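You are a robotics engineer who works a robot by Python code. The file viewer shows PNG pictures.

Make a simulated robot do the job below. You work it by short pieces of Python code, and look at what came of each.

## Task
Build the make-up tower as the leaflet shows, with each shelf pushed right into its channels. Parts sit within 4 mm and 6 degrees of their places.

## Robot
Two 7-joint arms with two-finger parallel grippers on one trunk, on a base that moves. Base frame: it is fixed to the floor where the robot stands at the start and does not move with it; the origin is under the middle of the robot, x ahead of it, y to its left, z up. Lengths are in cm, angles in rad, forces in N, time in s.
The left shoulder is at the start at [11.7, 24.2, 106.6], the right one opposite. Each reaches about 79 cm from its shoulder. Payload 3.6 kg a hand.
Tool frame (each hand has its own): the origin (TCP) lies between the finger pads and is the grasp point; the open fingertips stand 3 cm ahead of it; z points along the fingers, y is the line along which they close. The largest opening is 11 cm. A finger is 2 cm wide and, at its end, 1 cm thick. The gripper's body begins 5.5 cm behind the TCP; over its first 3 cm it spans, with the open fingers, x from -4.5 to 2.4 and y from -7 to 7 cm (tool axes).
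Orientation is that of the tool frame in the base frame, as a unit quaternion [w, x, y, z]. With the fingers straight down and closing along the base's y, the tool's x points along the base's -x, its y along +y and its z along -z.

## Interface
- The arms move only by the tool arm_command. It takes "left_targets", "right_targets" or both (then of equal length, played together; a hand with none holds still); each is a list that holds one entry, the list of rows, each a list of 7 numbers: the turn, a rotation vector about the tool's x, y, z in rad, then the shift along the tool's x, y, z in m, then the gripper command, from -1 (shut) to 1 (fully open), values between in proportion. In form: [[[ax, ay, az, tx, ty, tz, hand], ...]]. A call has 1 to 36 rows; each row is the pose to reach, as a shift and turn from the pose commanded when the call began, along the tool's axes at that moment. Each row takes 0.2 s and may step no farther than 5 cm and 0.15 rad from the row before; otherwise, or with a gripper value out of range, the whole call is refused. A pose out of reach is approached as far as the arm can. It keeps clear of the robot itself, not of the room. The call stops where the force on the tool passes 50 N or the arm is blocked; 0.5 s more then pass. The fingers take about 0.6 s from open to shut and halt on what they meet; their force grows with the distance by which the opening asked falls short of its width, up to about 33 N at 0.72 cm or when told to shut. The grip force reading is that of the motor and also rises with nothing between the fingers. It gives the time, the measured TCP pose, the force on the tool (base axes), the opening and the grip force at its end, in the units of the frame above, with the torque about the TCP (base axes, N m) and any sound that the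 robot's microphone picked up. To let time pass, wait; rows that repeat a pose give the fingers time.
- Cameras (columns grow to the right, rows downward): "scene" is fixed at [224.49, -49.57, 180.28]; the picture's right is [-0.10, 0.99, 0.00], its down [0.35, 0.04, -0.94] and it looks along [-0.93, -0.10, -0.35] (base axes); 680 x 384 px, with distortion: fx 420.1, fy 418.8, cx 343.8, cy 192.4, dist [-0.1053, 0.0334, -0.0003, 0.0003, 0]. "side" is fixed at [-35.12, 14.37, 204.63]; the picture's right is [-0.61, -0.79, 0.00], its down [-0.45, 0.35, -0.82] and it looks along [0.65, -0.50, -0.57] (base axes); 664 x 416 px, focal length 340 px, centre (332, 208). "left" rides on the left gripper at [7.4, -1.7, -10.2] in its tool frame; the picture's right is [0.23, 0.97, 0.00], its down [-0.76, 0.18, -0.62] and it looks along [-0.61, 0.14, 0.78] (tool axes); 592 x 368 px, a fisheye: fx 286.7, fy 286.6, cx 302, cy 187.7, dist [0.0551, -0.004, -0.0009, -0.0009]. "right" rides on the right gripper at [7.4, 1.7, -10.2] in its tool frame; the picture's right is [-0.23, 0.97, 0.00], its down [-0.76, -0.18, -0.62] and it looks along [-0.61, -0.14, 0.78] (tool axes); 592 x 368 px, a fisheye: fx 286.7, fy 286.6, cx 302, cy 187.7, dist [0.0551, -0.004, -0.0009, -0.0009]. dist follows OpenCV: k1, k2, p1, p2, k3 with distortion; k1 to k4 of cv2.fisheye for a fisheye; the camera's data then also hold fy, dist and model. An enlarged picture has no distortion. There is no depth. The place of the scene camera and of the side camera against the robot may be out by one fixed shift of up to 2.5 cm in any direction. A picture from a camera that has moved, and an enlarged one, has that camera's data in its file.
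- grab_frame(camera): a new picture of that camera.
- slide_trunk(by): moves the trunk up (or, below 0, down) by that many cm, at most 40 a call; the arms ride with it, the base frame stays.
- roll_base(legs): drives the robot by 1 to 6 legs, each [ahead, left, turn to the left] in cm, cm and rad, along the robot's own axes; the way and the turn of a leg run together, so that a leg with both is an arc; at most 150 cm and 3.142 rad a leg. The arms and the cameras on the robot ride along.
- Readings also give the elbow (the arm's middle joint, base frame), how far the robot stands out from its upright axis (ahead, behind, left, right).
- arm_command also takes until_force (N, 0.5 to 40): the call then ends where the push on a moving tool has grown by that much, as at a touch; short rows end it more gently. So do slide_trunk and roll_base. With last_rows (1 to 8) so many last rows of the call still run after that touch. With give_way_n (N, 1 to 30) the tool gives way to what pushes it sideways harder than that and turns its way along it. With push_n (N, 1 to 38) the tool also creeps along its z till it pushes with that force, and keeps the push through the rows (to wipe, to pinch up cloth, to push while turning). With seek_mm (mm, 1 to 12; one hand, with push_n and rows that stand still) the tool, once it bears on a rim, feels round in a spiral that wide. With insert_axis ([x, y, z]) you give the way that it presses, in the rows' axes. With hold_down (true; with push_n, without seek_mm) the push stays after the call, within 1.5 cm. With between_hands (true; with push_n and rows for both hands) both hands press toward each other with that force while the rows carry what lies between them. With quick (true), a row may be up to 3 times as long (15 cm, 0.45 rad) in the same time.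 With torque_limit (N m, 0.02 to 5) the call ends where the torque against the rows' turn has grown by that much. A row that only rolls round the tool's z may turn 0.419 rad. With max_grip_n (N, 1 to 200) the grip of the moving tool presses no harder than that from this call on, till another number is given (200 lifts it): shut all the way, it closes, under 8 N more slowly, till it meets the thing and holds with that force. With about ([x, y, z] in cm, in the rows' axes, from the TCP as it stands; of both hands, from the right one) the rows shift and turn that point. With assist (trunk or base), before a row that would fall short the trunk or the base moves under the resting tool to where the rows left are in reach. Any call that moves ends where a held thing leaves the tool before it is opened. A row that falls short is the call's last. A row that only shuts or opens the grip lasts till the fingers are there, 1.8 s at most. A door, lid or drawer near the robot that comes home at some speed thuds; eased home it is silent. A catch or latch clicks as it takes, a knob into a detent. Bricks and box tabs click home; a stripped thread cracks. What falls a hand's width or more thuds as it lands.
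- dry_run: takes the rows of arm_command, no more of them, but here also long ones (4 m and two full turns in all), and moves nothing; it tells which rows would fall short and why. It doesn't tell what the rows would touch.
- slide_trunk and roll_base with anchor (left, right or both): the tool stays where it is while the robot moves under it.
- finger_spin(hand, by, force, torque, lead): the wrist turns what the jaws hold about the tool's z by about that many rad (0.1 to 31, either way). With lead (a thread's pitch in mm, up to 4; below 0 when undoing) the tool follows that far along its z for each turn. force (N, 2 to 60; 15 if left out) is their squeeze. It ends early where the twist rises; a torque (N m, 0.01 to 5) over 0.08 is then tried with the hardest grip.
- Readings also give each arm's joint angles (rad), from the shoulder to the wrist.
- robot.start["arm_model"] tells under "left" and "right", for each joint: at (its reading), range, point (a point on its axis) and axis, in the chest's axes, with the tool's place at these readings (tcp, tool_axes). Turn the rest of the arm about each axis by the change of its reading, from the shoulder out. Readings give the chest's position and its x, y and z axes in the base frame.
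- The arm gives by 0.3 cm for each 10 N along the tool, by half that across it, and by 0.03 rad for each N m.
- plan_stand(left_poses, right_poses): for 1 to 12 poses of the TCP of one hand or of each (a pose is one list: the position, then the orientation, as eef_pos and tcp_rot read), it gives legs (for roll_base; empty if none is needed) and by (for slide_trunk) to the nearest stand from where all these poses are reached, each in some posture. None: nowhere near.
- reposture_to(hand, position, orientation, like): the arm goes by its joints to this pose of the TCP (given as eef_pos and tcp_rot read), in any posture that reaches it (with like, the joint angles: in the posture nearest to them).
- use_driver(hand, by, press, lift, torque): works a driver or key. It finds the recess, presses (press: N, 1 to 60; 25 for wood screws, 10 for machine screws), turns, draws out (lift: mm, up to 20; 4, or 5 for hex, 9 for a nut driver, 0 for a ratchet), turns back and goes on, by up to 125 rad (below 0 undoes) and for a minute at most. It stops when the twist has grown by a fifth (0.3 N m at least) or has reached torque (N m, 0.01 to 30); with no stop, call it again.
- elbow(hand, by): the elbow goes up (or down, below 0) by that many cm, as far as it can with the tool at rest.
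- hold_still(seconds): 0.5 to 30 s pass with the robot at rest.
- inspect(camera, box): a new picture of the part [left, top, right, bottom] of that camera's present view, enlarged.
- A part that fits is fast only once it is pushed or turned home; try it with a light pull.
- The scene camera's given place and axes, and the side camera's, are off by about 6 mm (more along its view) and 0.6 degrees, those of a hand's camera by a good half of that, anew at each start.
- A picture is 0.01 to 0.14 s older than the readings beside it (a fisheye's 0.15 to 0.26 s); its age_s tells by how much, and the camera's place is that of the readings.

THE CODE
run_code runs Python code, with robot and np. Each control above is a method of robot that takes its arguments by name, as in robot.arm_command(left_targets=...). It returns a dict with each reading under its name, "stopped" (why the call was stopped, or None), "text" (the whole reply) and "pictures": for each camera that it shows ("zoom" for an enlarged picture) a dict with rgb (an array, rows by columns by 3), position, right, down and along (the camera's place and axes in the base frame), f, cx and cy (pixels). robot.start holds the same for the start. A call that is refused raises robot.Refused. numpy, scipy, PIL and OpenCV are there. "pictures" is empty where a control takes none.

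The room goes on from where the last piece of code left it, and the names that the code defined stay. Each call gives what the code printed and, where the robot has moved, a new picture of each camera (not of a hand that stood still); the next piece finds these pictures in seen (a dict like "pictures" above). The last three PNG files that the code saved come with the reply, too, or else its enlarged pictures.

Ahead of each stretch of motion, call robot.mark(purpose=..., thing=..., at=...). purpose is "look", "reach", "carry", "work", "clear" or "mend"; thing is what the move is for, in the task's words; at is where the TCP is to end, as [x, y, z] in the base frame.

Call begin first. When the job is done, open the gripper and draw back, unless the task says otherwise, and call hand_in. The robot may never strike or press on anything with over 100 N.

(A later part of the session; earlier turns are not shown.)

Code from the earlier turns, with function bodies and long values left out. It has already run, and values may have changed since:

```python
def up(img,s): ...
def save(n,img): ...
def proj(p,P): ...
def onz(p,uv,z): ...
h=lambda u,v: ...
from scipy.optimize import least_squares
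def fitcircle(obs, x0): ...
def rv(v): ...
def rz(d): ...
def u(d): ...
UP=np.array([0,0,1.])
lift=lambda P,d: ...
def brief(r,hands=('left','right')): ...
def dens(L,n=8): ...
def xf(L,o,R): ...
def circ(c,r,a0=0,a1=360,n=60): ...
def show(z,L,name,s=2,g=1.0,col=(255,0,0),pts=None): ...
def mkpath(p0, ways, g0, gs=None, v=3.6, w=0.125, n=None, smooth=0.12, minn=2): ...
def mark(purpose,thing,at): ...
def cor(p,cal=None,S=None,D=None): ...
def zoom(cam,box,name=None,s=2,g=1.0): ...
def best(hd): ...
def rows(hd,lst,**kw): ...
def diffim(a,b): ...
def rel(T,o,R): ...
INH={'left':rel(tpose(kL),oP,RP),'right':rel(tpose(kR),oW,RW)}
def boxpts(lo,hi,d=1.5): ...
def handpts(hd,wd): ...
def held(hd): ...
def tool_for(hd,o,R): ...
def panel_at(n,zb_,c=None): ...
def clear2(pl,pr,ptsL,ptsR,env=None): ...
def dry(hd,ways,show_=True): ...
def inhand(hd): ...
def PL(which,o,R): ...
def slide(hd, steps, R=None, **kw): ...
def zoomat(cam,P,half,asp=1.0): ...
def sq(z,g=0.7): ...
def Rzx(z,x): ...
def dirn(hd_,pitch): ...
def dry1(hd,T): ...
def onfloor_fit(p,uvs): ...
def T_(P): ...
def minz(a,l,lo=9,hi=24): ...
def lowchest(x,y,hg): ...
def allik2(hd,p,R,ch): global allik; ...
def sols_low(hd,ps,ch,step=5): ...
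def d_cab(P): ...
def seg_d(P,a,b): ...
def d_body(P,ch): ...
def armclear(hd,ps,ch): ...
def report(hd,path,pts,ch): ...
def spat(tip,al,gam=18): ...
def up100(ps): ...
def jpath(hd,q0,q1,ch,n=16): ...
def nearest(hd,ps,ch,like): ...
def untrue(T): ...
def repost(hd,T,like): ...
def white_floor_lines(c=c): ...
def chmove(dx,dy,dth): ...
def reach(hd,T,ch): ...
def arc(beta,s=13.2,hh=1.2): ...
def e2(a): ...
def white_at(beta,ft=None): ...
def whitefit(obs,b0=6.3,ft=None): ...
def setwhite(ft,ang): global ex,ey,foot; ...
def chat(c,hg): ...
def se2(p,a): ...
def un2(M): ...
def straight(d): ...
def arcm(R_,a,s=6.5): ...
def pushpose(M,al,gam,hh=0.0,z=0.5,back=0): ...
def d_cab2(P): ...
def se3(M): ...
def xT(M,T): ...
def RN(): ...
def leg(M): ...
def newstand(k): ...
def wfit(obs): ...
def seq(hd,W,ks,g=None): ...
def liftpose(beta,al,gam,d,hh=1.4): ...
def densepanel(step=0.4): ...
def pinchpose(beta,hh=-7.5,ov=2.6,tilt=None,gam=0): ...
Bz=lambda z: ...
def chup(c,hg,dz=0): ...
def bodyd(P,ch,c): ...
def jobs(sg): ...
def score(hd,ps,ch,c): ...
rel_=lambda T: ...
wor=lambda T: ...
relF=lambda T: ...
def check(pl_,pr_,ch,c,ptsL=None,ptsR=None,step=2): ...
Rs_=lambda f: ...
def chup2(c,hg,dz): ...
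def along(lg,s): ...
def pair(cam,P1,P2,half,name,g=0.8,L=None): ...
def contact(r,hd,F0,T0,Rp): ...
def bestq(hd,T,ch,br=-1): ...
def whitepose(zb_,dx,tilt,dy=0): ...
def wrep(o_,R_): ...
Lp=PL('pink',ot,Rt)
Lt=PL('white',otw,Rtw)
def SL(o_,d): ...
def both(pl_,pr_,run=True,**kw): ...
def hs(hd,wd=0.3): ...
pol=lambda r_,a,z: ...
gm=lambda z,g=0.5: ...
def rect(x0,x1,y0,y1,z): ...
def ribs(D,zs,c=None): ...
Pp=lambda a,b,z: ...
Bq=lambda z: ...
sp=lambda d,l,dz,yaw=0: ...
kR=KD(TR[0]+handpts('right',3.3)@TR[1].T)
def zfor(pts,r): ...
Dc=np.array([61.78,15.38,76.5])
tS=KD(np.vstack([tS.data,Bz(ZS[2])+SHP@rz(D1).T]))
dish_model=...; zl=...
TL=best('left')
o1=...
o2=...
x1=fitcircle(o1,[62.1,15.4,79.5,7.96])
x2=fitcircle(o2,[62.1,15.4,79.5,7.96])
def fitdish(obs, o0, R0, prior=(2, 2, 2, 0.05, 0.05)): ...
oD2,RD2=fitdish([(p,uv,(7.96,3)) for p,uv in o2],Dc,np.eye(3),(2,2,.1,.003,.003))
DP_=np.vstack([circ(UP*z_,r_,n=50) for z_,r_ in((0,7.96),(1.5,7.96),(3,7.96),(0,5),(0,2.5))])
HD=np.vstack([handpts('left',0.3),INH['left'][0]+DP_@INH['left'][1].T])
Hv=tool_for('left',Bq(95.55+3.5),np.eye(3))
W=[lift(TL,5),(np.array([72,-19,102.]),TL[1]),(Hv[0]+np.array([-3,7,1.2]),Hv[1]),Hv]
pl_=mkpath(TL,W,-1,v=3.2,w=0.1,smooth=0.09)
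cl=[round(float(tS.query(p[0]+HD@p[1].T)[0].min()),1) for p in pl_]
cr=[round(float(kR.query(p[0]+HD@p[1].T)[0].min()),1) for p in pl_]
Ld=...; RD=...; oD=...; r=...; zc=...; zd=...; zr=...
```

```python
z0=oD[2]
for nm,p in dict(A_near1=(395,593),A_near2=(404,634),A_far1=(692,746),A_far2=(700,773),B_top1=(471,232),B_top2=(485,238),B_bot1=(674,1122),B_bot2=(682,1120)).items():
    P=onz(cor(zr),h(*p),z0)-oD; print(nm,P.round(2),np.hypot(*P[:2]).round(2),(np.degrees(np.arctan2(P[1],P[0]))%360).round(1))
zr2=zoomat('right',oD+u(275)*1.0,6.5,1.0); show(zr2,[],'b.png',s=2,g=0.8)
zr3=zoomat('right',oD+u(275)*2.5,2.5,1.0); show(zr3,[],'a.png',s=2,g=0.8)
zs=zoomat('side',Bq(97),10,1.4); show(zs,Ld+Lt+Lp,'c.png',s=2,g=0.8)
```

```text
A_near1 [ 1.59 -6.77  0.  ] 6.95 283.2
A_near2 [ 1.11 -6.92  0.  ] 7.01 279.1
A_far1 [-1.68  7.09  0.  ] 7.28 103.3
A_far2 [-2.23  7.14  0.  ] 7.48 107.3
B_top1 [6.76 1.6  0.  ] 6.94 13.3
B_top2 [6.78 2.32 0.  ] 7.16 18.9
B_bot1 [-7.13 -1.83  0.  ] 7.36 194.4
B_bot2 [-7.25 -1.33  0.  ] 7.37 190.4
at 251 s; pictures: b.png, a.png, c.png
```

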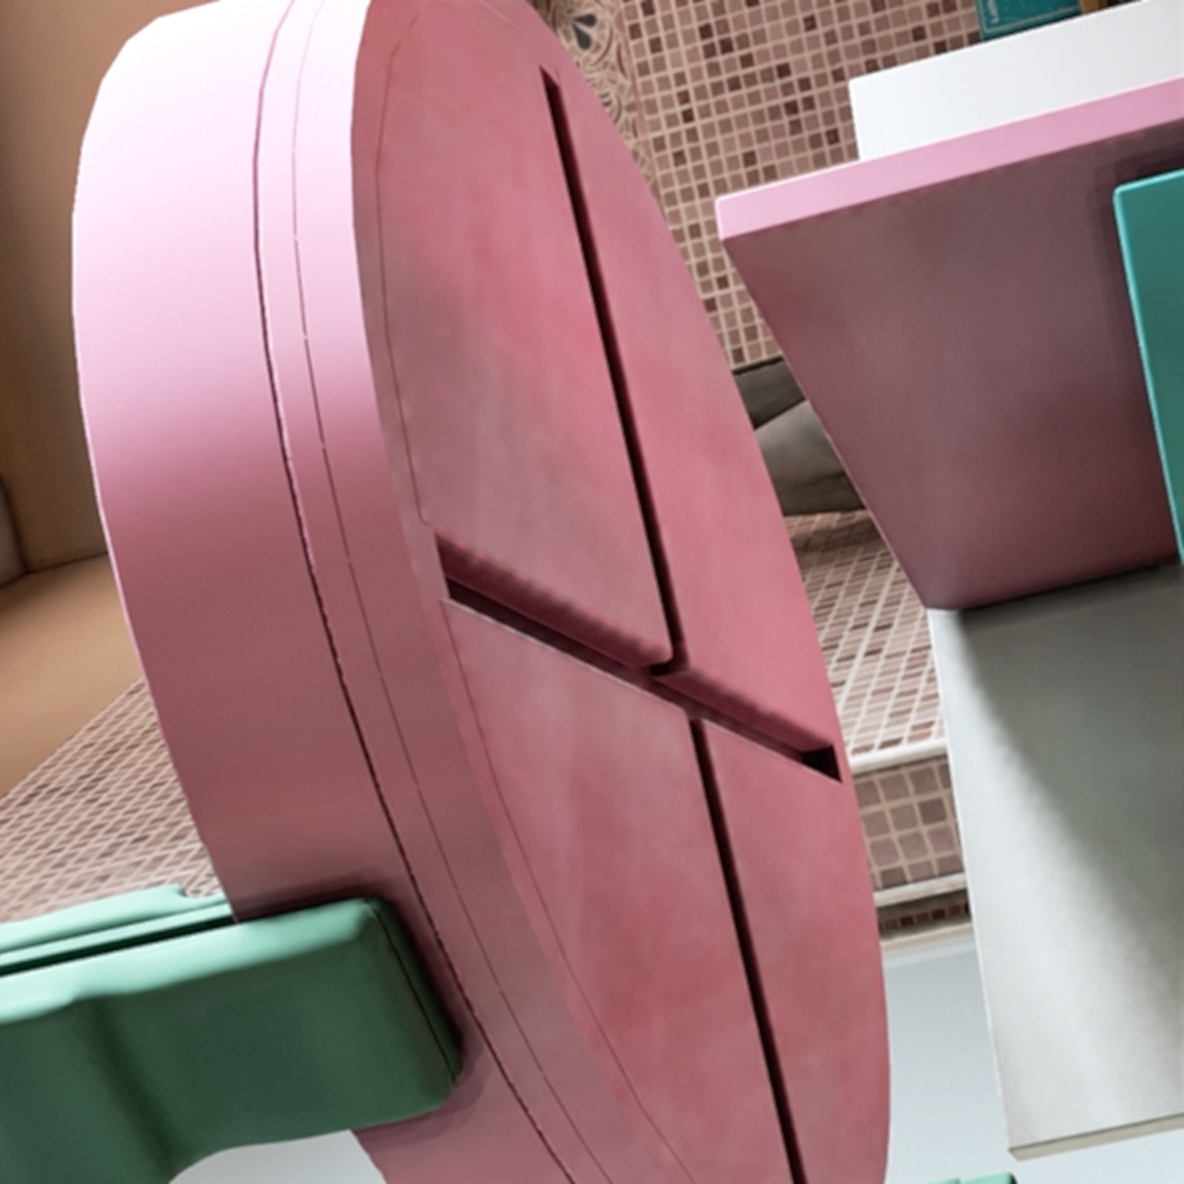

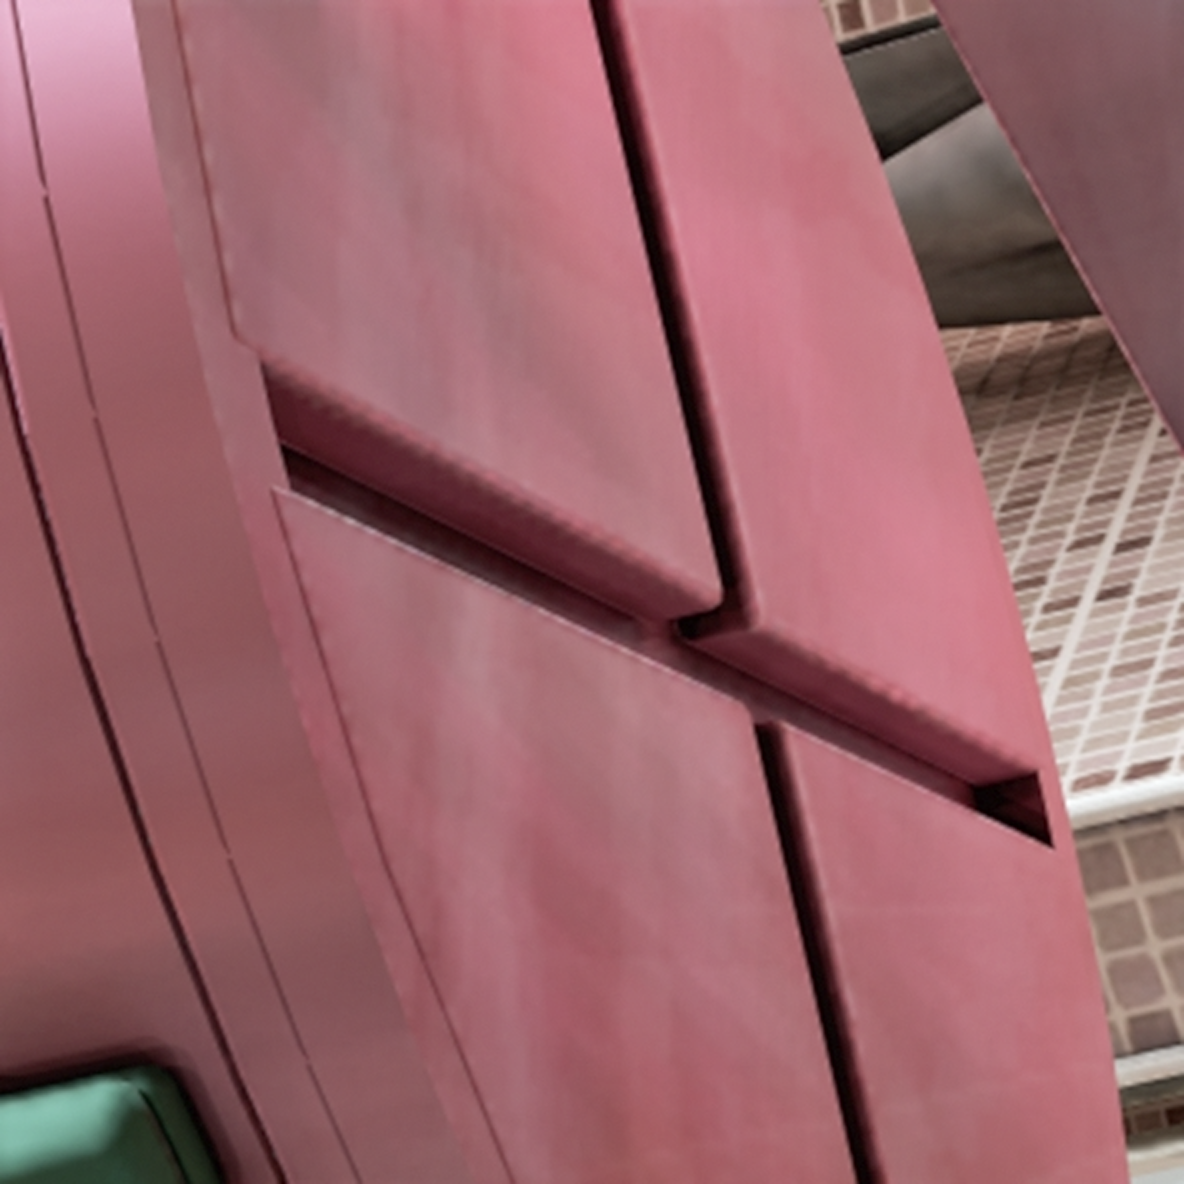

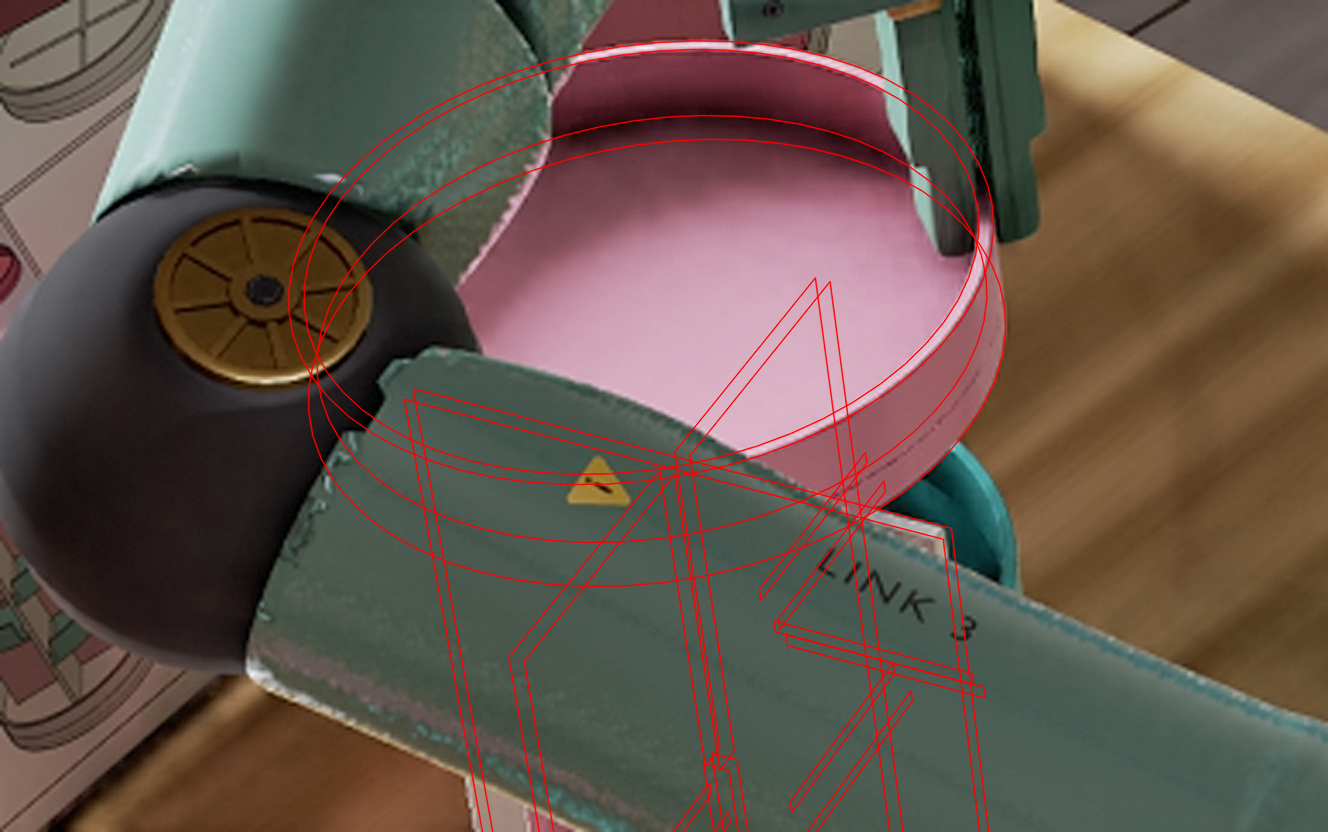

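```python
def cres(p,uv,o,R,rr,zz):
    C=o+circ(UP*zz,rr,n=721)@R.T; c=cor(p); ok=((C-c['position'])@c['along'])>1; C=C[ok]; q=proj(c,C); i=np.argmin(np.linalg.norm(q-uv,axis=1)); j=i+1 if i+1<len(q) else i-1
    t=(q[j]-q[i])*(1 if j>i else -1); t/=np.linalg.norm(t); d=np.array(uv)-q[i]
    return (d[0]*t[1]-d[1]*t[0])*np.linalg.norm(C[i]-c['position'])/p['f']
def pres(p,uv,P):
    c=cor(p); return (proj(c,P)[0]-uv)*np.linalg.norm(P-c['position'])/p['f']
# dish local frame: +x along groove A (toward camera end)
gp=[(zr3,h(260,357),(1,1)),(zr3,h(288,491),(1,-1)),(zr3,h(1038,771),(-1,1)),(zr3,h(1053,848),(-1,-1))]
gq=[(zr2,h(540,66),(1,1)),(zr2,h(557,78),(-1,1)),(zr,h(673,1121),(1,-1)),(zr,h(683,1121),(-1,-1))]
gc=[(zr3,h(722,603),(1,1)),(zr3,h(760,622),(-1,1)),(zr3,h(752,712),(1,-1)),(zr3,h(790,730),(-1,-1))]
cp=[(zr,h(*p),7.96,0) for p in[(331,280),(347,480),(385,141),(480,200),(570,352),(640,520),(700,720),(735,960)]]+[(zr,h(*p),7.96,3) for p in[(119,370),(135,560),(175,700),(230,835),(140,240)]]
cs=[(zc,h(*p),7.96,3) for p in[(420,62),(620,31),(850,64),(1010,141),(1080,255)]]+[(zc,h(*p),7.62,3) for p in[(450,339),(600,391),(760,406),(920,385)]]+[(zc,h(*p),7.96,0) for p in[(330,409),(400,461)]]
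def fd(x,use_scene=True):
    o=oD+x[:3]; R=rv(np.r_[x[3:5],0])@rz(283.3+x[5]); L,w,dR=x[6:9]; r=[]
    for p,uv,s in gp: r+=list(pres(p,uv,o+R@np.array([s[0]*L,s[1]*w,0])))
    for p,uv,s in gq: r+=list(pres(p,uv,o+R@np.array([s[0]*w,s[1]*L,0])))
    for p,uv,s in gc: r+=list(pres(p,uv,o+R@np.array([s[0]*w,s[1]*w,0])))
    for p,uv,rr,zz in cp+(cs if use_scene else []): r.append(cres(p,uv,o,R,rr+dR,zz))
    return np.r_[np.array(r)/0.03,dR/0.02]
for us in(True,False):
    s=least_squares(fd,[0,0,0,0,0,0,7.3,.28,0],loss='soft_l1',args=(us,),x_scale=[1,1,1,.1,.1,5,1,1,1]); x=s.x; print(x[:3].round(2),np.degrees(x[3:5]).round(2),283.3+x[5],x[6:].round(3)); print((s.fun*.03).round(2))
    if us: xD=x.copy()
tp=[(zr2,h(716,198),(7.14,.21)),(zr2,h(722,240),(7.14,-.21)),(zr2,h(1009,1145),(.21,-7.14)),(zr2,h(1012,1159),(-.21,-7.14)),(zr2,h(849,79),(.21,7.14))]
for p,uv,l in tp:
    P=onz(cor(p),uv,95.55)-Bq(95.55); print(l,(rz(302.03).T@P).round(2),pres(p,uv,Bq(95.55)+rz(302.03)@np.r_[l,0]).round(2))
print(oD-Bq(95.55))
```

```text
[-0.27  0.12 -0.04] [-0.06  0.35] 283.4461847691531 [ 7.15  0.32 -0.05]
[ 0.06 -0.    0.08  0.    0.01 -0.03  0.03  0.01  0.03 -0.07  0.09  0.09  0.02  0.05  0.02  0.    0.06  0.    0.02 -0.01  0.01 -0.04 -0.03 -0.07
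  0.02  0.06 -0.08 -0.02 -0.01  0.03  0.07 -0.   -0.09 -0.02 -0.08 -0.17 -0.05 -0.01  0.04  0.03 -0.01 -0.02  0.   -0.03 -0.01 -0.03 -0.12 -0.05
 -0.08]
[-0.28  0.58  0.11] [-0.32  0.26] 283.487692693517 [7.25 0.32 0.01]
[ 0.    0.    0.03  0.    0.02 -0.03  0.04  0.    0.01 -0.05  0.07  0.11  0.    0.04  0.   -0.01  0.04 -0.    0.   -0.01 -0.01 -0.05 -0.05 -0.07
 -0.    0.02  0.    0.03  0.01  0.03  0.06 -0.   -0.04  0.01 -0.05 -0.14  0.03  0.01]
(7.14, 0.21) [7.04 0.19 0.  ] [-0.05 -0.11]
(7.14, -0.21) [ 7.03 -0.24  0.  ] [-0.05 -0.12]
(0.21, -7.14) [-0.06 -7.    0.  ] [-0.05  0.06]
(-0.21, -7.14) [-0.12 -7.16  0.  ] [0.02 0.01]
(0.21, 7.14) [0.29 7.08 0.  ] [0.02 0.  ]
[-0.01 -0.11  3.31]
at 251 s; pictures: none, as the robot has not moved
```

```python
TL=best('left')
oDm=oD+np.array([-0.22,0.1,-0.03]); RDm=rz(283.46)
INH['left']=rel(TL,oDm,RDm); print(INH['left'])
n=7; ss=[0.06,0.22,0.44,0.66,0.85,0.96,1.0]; oE=Bq(95.55+0.6)
pl_=[(*tool_for('left',oDm+(oE-oDm)*s_,rz(283.46+(302.03-283.46)*min(1,s_*1.04))),-1) for s_ in ss]
mark('carry','top dish',pl_[-1][0])
r=both(pl_,None)
oD,RD=inhand('left'); print(oD-Bq(95.55)); 
def groove(L=7.25,w=.3): return [dens(np.array([[L,w,0],[L,-w,0],[-L,-w,0],[-L,w,0],[L,w,0]],float),4),dens(np.array([[w,L,0],[-w,L,0],[-w,-L,0],[w,-L,0],[w,L,0]],float),4)]
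Ld=xf(dish_model(),oD,RD)
zr=zoomat('right',Bq(96)+u(275)*2,8,1.0); show(zr,[],'b.png',s=2,g=0.7)
zc=zoomat('scene',Bq(96),6,1.77); show(zc,[],'c.png',s=2,g=1.6)
zs=zoomat('side',Bq(96),8,1.5); show(zs,[],'a.png',s=2,g=0.8)
```

```text
(array([-0.04,  7.83,  4.4 ]), array([[-0.44, -0.9 ,  0.  ],
       [-0.9 ,  0.44, -0.  ],
       [ 0.  , -0.  , -1.  ]]))
every row is in reach
left err [-0.05 -0.04  0.16] [ 0.34 -0.17 -0.07]
t 252.7 stopped: None
left [84.42, -43.05, 100.68] F [-0.1, 0.8, -0.8] T [-0.09, -0.02, -0.02] w 0.26 g 33.3 q [2.25, 0.586, -1.709, 1.672, 2.569, -1.993, 1.759] el [66.55, -20.5, 117.4]
  > left joints allow a turn about the tool's z of: [5.411, -1.745]
[-0.03 -0.01  0.8 ]
at 253 s; pictures: scene, left, side, b.png, c.png, a.png
```

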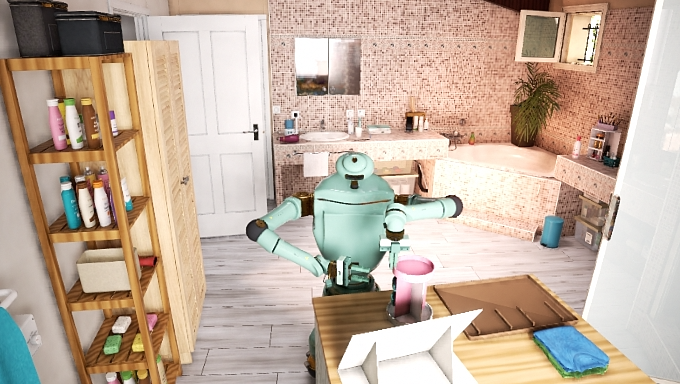

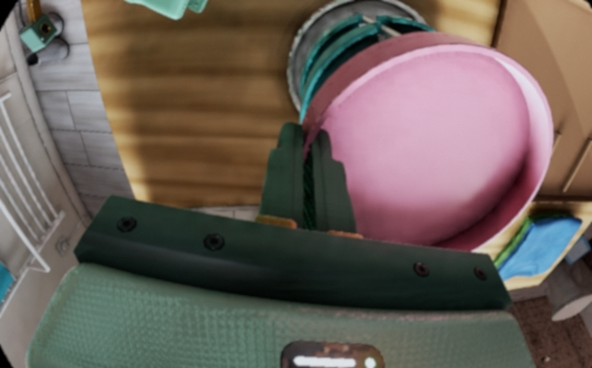

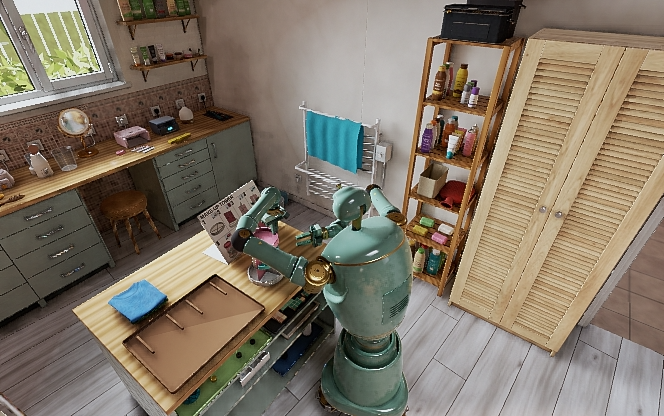

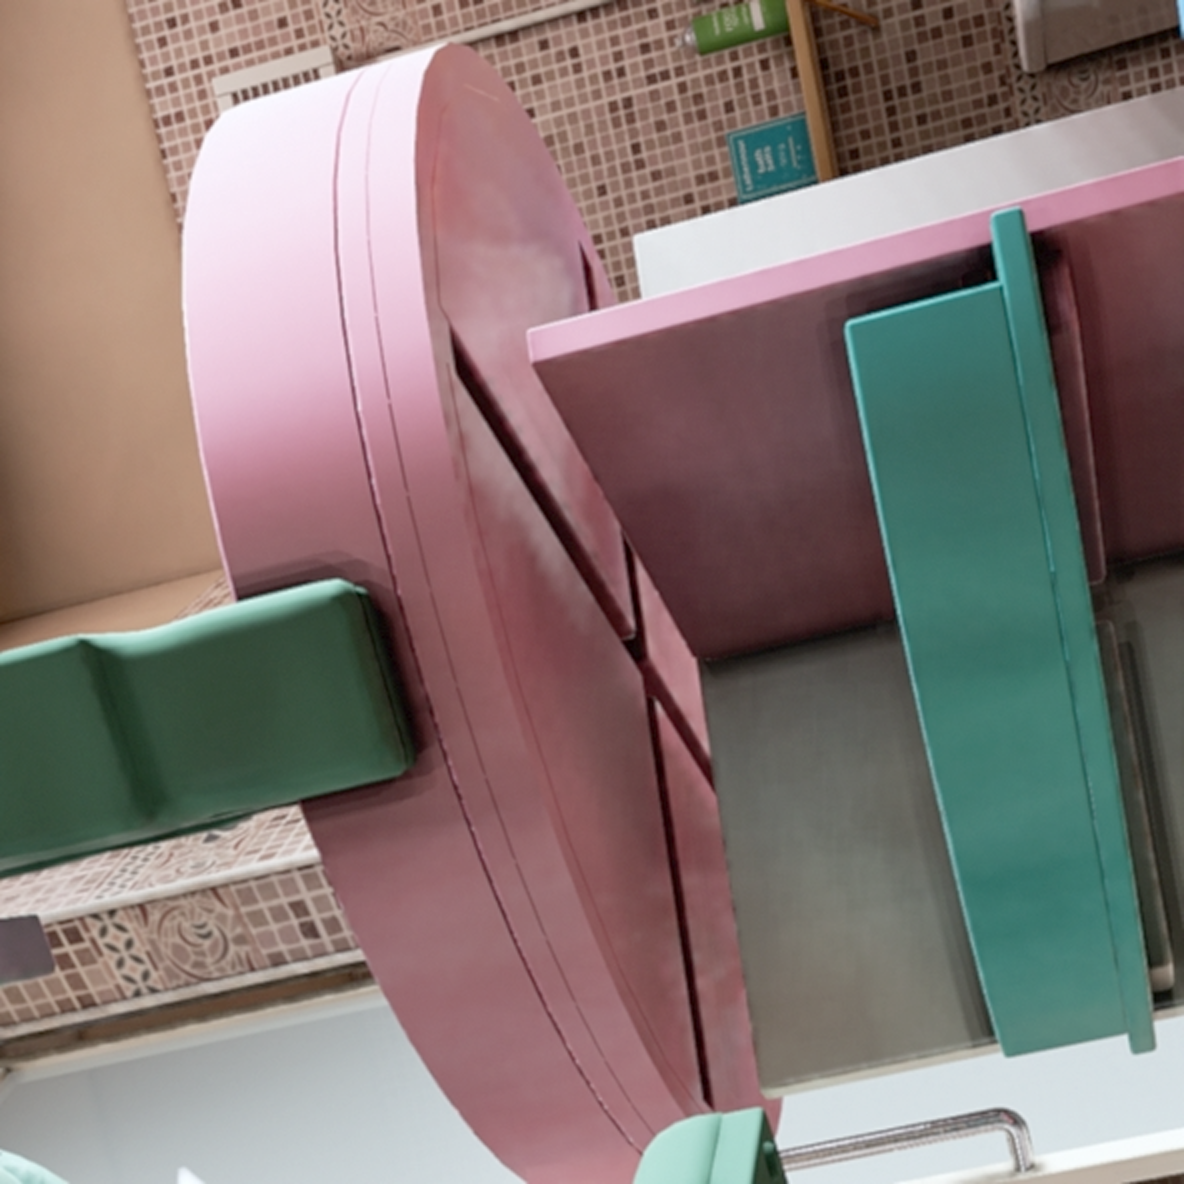

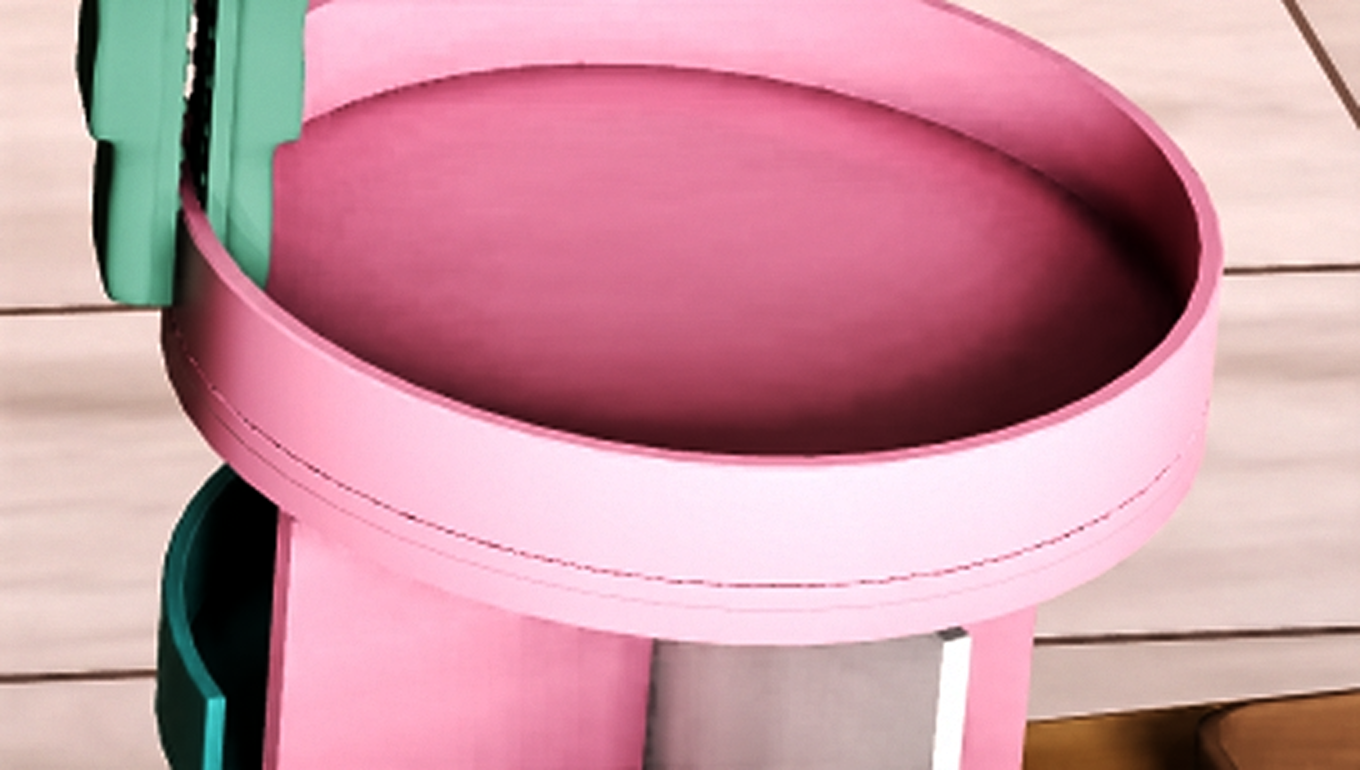

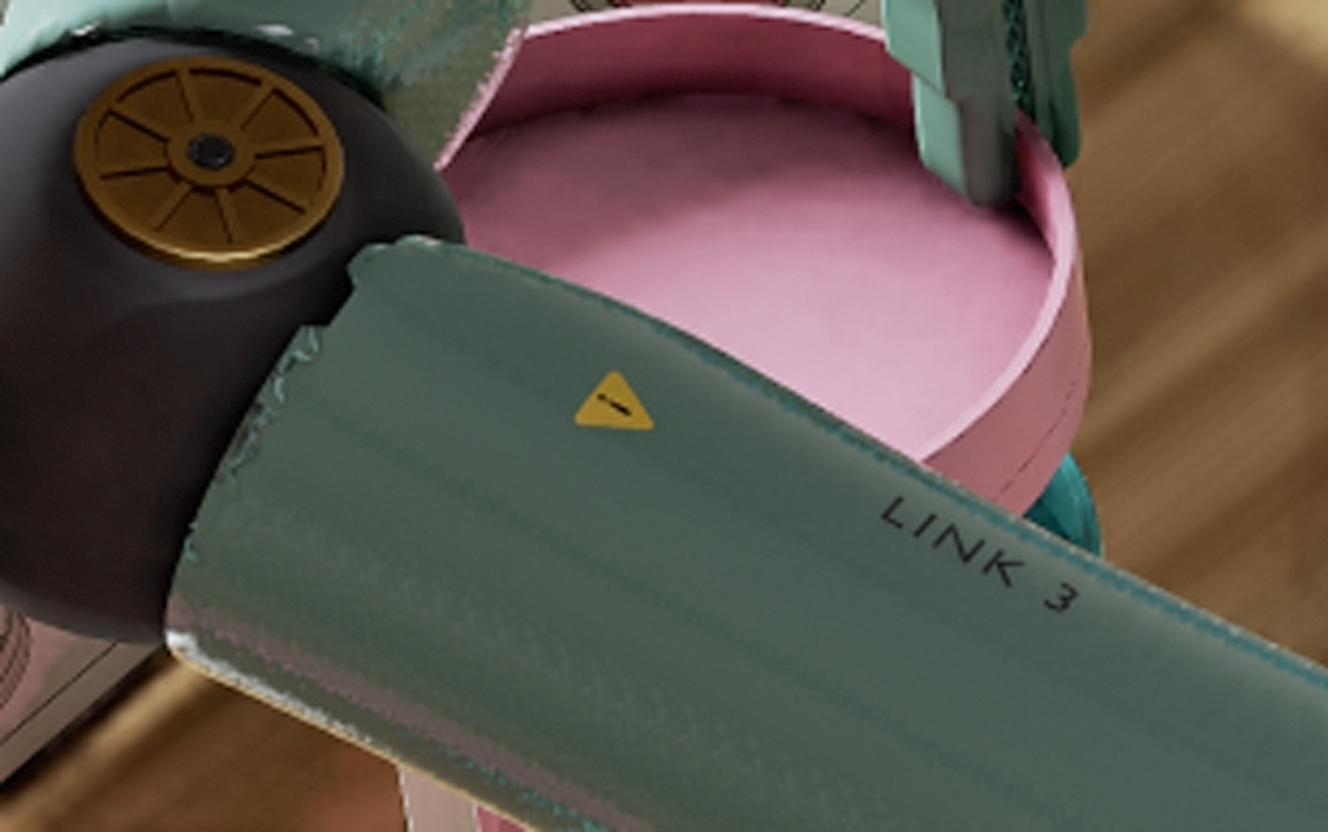

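```python
Tq=Bq(96.0)
q1=zoomat('right',Tq+u(302)*6.5,2,1); q2=zoomat('right',Tq,2,1); q3=zoomat('right',Tq+u(212)*6.3,2,1); q4=zoomat('right',Tq+u(32)*6.5,2,1)
gm2=lambda z,g=0.7:up((255*(z['rgb']/255.)**g).astype(np.uint8),2)
save('a.png',np.hstack([gm2(q1)[:,200:1000],gm2(q4)[:,200:1000]])); save('b.png',np.hstack([gm2(q2,.55)[:,200:1000],gm2(q3,.55)[:,200:1000]]))
zc2=zoomat('scene',Bq(97),7.5,1.5); show(zc2,[],'c.png',s=2,g=1.8)
```

```text
at 253 s; pictures: a.png, b.png, c.png
```

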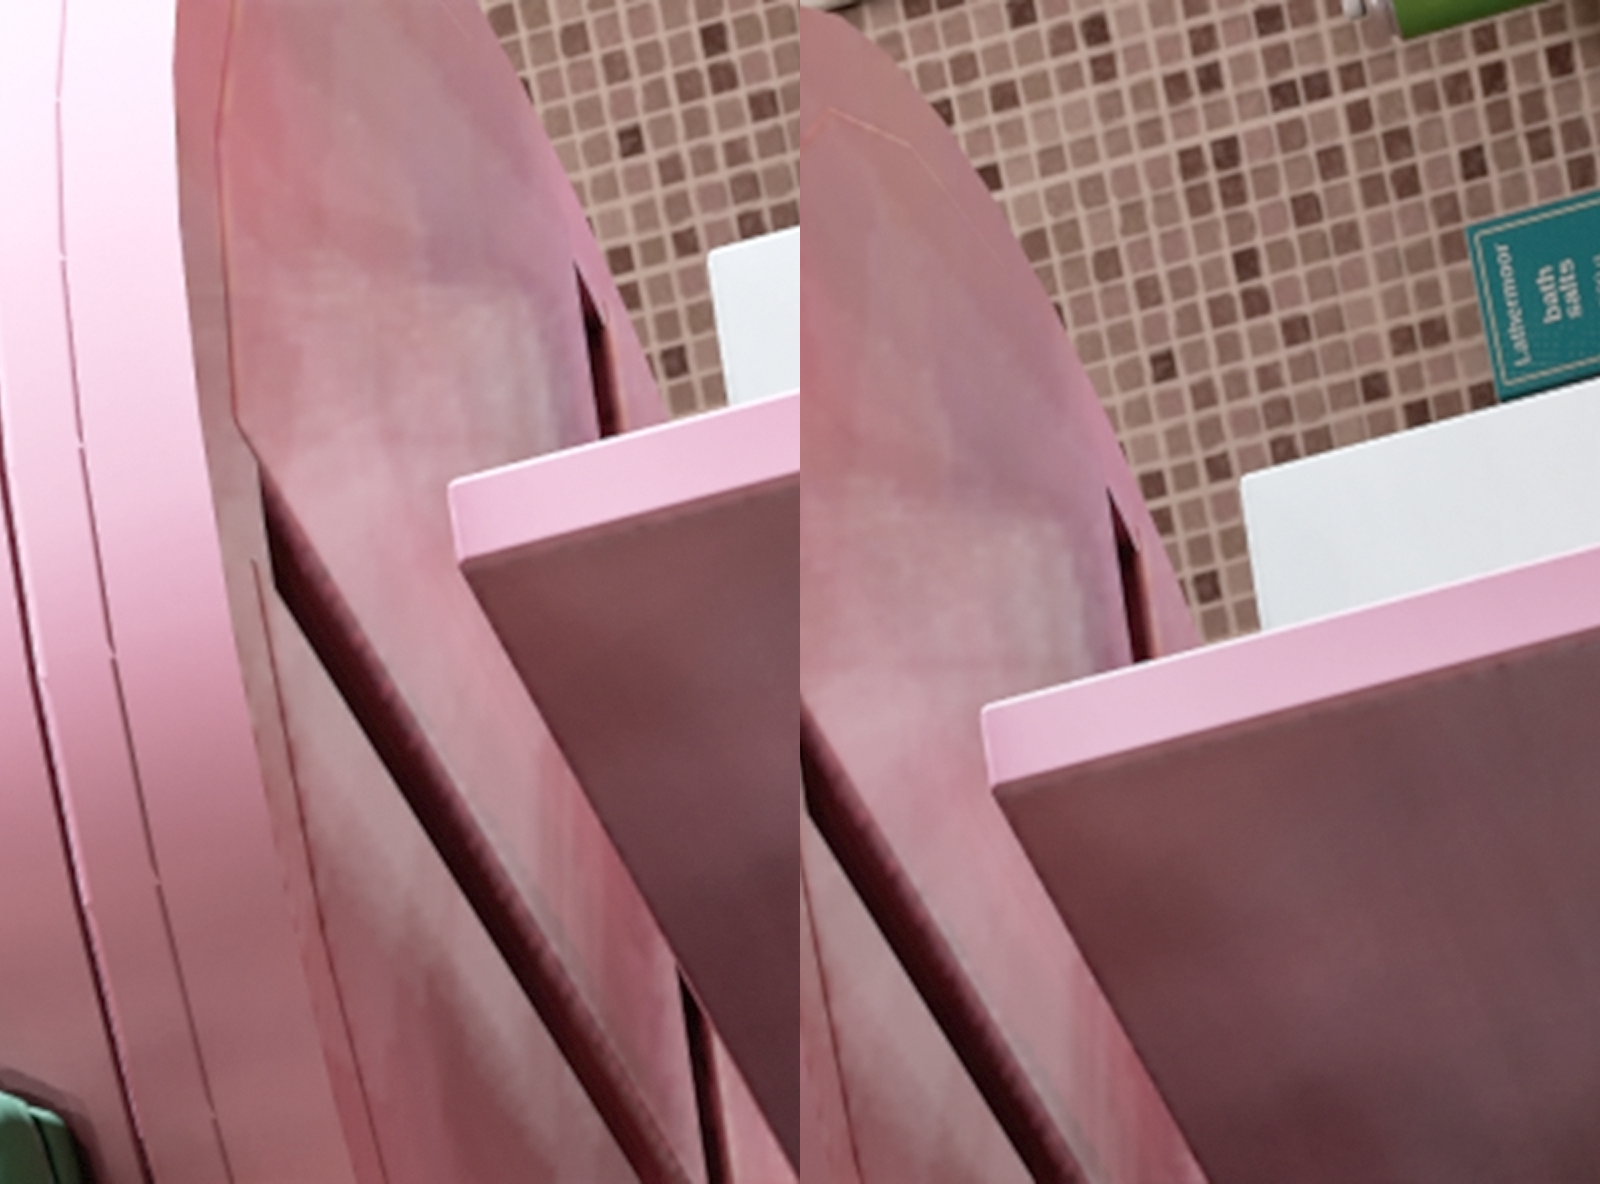

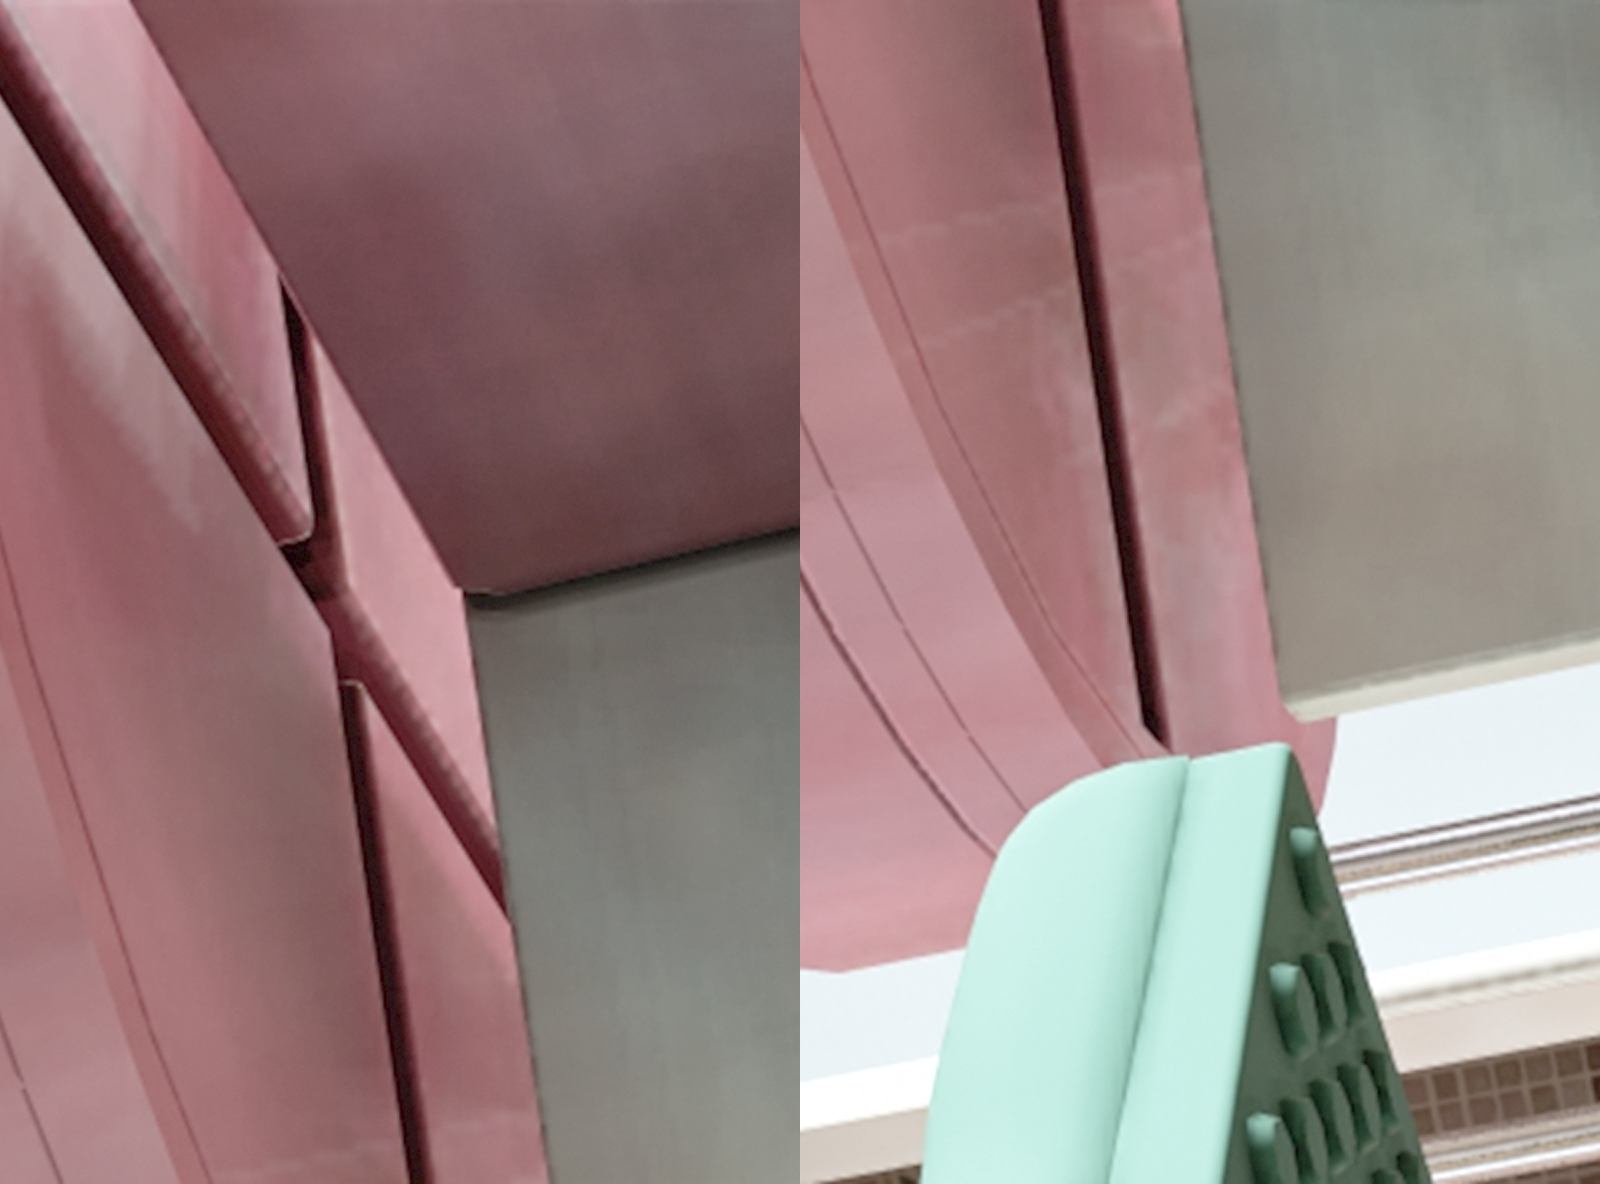

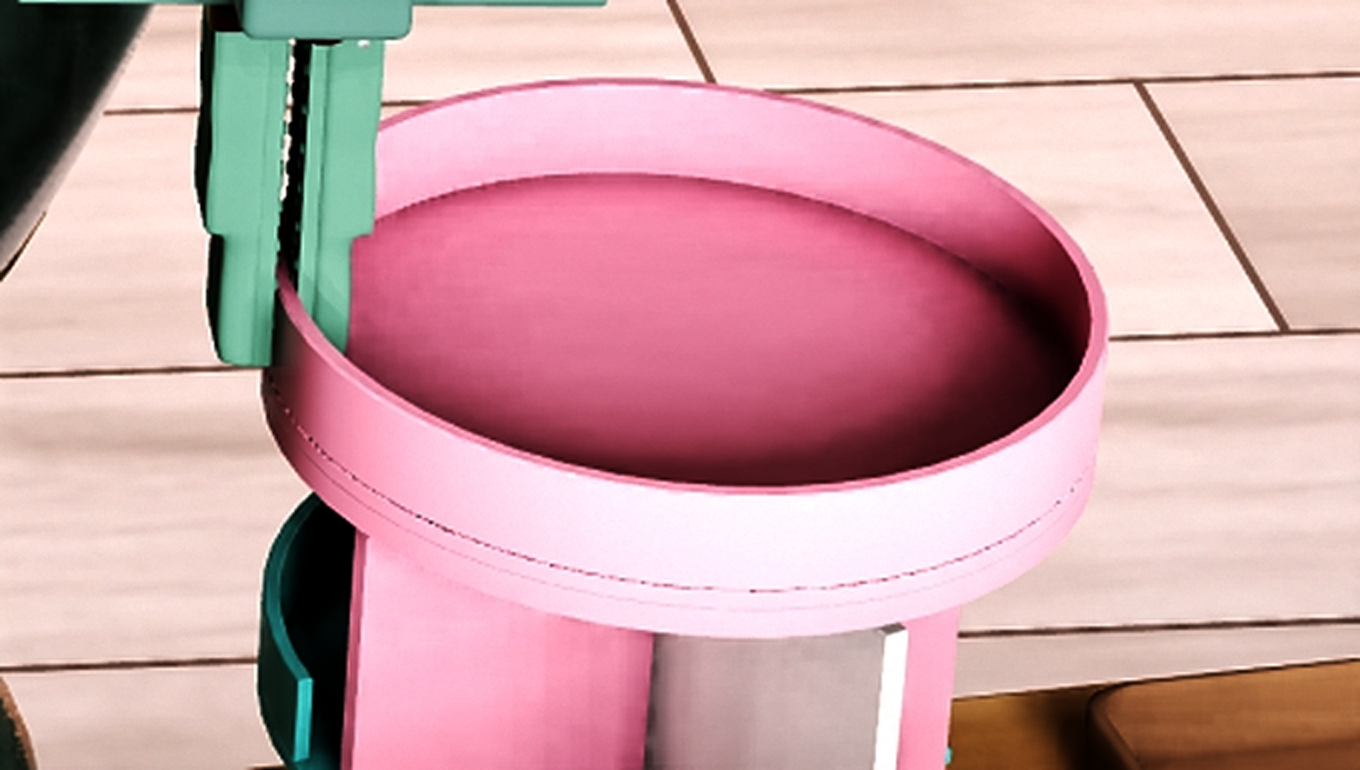

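```python
hl=lambda a,b:h(a+200,b); hr=lambda a,b:h(a-600,b)
Gp=[(q1,hl(260,460),'L',1,'w',1),(q1,hl(274,584),'L',1,'w',-1),(q1,hl(576,262),'w',1,'L',1),(q1,hl(606,310),'w',-1,'L',1),
(q2,hl(314,528),'w',1,'w',1),(q2,hl(351,583),'w',-1,'w',1),(q2,hl(331,630),'w',1,'w',-1),(q2,hl(364,684),'w',-1,'w',-1),(q3,hr(1142,722),'w',1,'L',-1),(q3,hr(1170,752),'w',-1,'L',-1)]
Tp=[(q1,hl(448,483),(7.14,.21)),(q1,hl(461,565),(7.14,-.21)),(q1,hl(708,252),(.21,7.14)),(q2,hl(463,590),(.21,-.21)),(q3,hr(1283,701),(.21,-7.14)),(q3,hr(1297,721),(-.21,-7.14))]
Ts=[(zc2,h(885,632),(.21,7.14)),(zc2,h(906,628),(-.21,7.14)),(zl,h(762,465),(.21,7.14)),(zl,h(756,474),(-.21,7.14)),(zl,h(1111,560),(.21,-7.14)),(zl,h(1105,570),(-.21,-7.14)),(zl,h(822,637),(-7.14,.21)),(zl,h(833,644),(-7.14,-.21)),(zl,h(1023,397),(7.14,.21)),(zl,h(1035,402),(7.14,-.21))]
Cs=[(zc2,h(*p),7.96,3) for p in[(450,100),(620,78),(850,113),(1020,192),(1109,320)]]+[(zc2,h(*p),7.62,3) for p in[(450,433),(600,473),(760,485),(950,460),(1091,320)]]+[(zc2,h(*p),7.62,1) for p in[(500,184),(620,173),(800,196)]]+[(zc2,h(*p),7.96,1) for p in[(420,517),(600,578),(760,591),(950,565)]]+[(zc2,h(*p),7.96,0) for p in[(300,475),(350,522),(750,637),(1000,585)]]
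Cs+=[(zs,h(*p),7.96,3) for p in[(600,9),(720,3),(850,21),(1077,230),(1030,370),(950,443)]]
Cr=[(zr,h(*p),7.96,0) for p in[(415,160),(428,330),(445,44),(500,88),(580,235)]]+[(zr,h(*p),7.96,3) for p in[(182,280),(200,440),(228,580),(350,930),(430,1085),(200,145)]]+[(zr,h(*p),7.96,1) for p in[(336,250),(360,415),(450,772),(540,1005)]]
def jf(x,wr=1.0):
    o=oD+x[:3]; R=rv(np.r_[x[3:5],0])@rz(302.03+x[5]); L,w=x[6:8]; c=Bq(95.55)+x[8:11]; Rc=rz(302.03+x[11]); dt=x[12:15]; dr=rv(x[15:18]); dR=x[18]
    C0=Bq(96); m=lambda P:C0+dr@(P-C0)+dt   # world -> right camera's idea of the world
    r=[]; V={'L':L,'w':w}
    for p,uv,a,sa,b,sb in Gp: r+=list(pres(p,uv,m(o+R@np.array([sa*V[a],sb*V[b],0])))/0.025)
    for p,uv,l in Tp: r+=list(pres(p,uv,m(c+Rc@np.r_[l,0]))/0.025)
    for p,uv,rr,zz in Cr: r.append(cres(p,uv,m(o),dr@R,rr+dR,zz)/0.03)
    for p,uv,l in Ts: r+=list(pres(p,uv,c+Rc@np.r_[l,0])/0.05)
    for p,uv,rr,zz in Cs: r.append(cres(p,uv,o,R,rr+dR,zz)/0.04)
    return np.r_[r,dt/0.3,x[15:18]/0.008,dR/0.03]
x0=np.zeros(19); x0[6:8]=7.25,.3
s=least_squares(jf,x0,loss='soft_l1',x_scale=[1,1,1,.1,.1,5,1,1,1,1,1,5,1,1,1,.1,.1,.1,1]); x=s.x
print('dish',(oD+x[:3]-Bq(95.55)).round(2),np.degrees(x[3:5]).round(2),x[5].round(2),'L,w',x[6:8].round(2)); print('tower',x[8:11].round(2),x[11].round(2)); print('cam',x[12:15].round(2),np.degrees(x[15:18]).round(2),x[18])
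print('REL',(oD+x[:3]-Bq(95.55)-x[8:11]).round(2),(x[5]-x[11]).round(2)); print(s.fun.round(1))
J=s.jac; Cv=np.linalg.inv(J.T@J); A=np.zeros((4,19)); A[0,0]=A[1,1]=A[2,2]=A[3,5]=1; A[0,8]=A[1,9]=A[2,10]=A[3,11]=-1; print('sd',np.sqrt(np.diag(A@Cv@A.T)).round(3)); xJ=x.copy()
```

```text
dish [0.15 0.01 0.85] [-0.08 -0.31] 0.2 L,w [7.25 0.34]
tower [ 0.08  0.01 -0.01] -0.54
cam [-0.09  0.17  0.03] [ 0.1  -0.02 -0.03] 0.0016318015629686405
REL [ 0.07 -0.    0.85] 0.74
[-0.3 -0.2  0.4  0.1 -0.9 -1.9  0.7  6.9  0.2  0.9 -0.9  1.  -0.6 -0.4 -0.7 -0.6  0.2 -0.1  0.8  0.   0.2  0.5 -0.3 -0.2 -0.2  0.1  0.   3.3 -0.5
 -0.3  0.1 -0.6  0.1  0.9  0.9 -4.6 -5.5 -1.3 -2.1 -1.2 -0.4  2.  -0.8  0.8 -0.6  0.7  2.6 -0.2  1.6 -1.2  1.1  1.9  2.   1.8  0.4 -2.4 -0.5 -2.1
 -2.4  0.4  2.4 -0.1 -0.6 -0.2  0.8 -1.9 -1.1  1.3 -0.1  0.9  1.  -0.3 -4.2 -1.1  0.8 -0.4 -0.3  0.4 -0.6 -0.4  0.3 -0.8  0.  -1.   0.6  0.6  0.5
  0.7 -1.3 -0.2  0.5 -1.3 -1.3  0.9 -0.3  0.6  0.1  0.2 -0.  -0.1  0.1]
sd [0.01 0.03 0.02 0.21]
at 253 s; pictures: none, as the robot has not moved
```

```python
TL=best('left')
oDm=oD+xJ[:3]; RDm=rz(302.03+xJ[5]); INH['left']=rel(TL,oDm,RDm)
dz=[0.1,0.28,0.46,0.6,0.7]+[0.7+0.07*i for i in range(1,14)]
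pl_=[(*tool_for('left',oDm+np.array([-0.05,0,0])*min(1,(i+1)/4)-UP*d,rz(302.03+xJ[5]-0.8*min(1,(i+1)/4))),-1) for i,d in enumerate(dz)]
mark('carry','top dish',pl_[-1][0])
r=both(pl_,None,until_force=1.6)
oD,RD=inhand('left'); print(oD-oDm)
zr=zoomat('right',Bq(96)+u(275)*2,8,1.0); show(zr,[],'b.png',s=2,g=0.7)
Tq=Bq(95.5)
q1=zoomat('right',Tq+u(302)*6.5,2,1); q2=zoomat('right',Tq,2,1); q3=zoomat('right',Tq+u(212)*6.3,2,1)
save('a.png',np.hstack([gm2(q1)[:,300:900],gm2(q2,.55)[:,300:900],gm2(q3,.55)[:,300:900]]))
zc2=zoomat('scene',Bq(97),7.5,1.5); show(zc2,[],'c.png',s=2,g=1.8)
```

```text
every row is in reach
left err [-0.07  0.04  0.6 ] [-0.14  0.15 -0.09]
t 255.5 stopped: stopped in row 12 (left hand): the force on the tool changed by as much as was asked; the commanded pose now lies on the row's line, as far along as the tool got
left [84.15, -43.03, 99.71] F [-0.4, 0.0, -0.3] T [-0.13, 0.01, 0.07] w 0.26 g 33.1 q [2.227, 0.595, -1.705, 1.693, 2.543, -1.976, 1.745] el [66.64, -20.2, 116.33]
  > left joints allow a turn about the tool's z of: [5.411, -1.92]
  > stopped in row 12 (left hand): the force on the tool changed by as much as was asked; the commanded pose now lies on the row's line, as far along as the tool got
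[-0.12  0.03 -1.03]
at 256 s; pictures: scene, left, side, b.png, a.png, c.png
```

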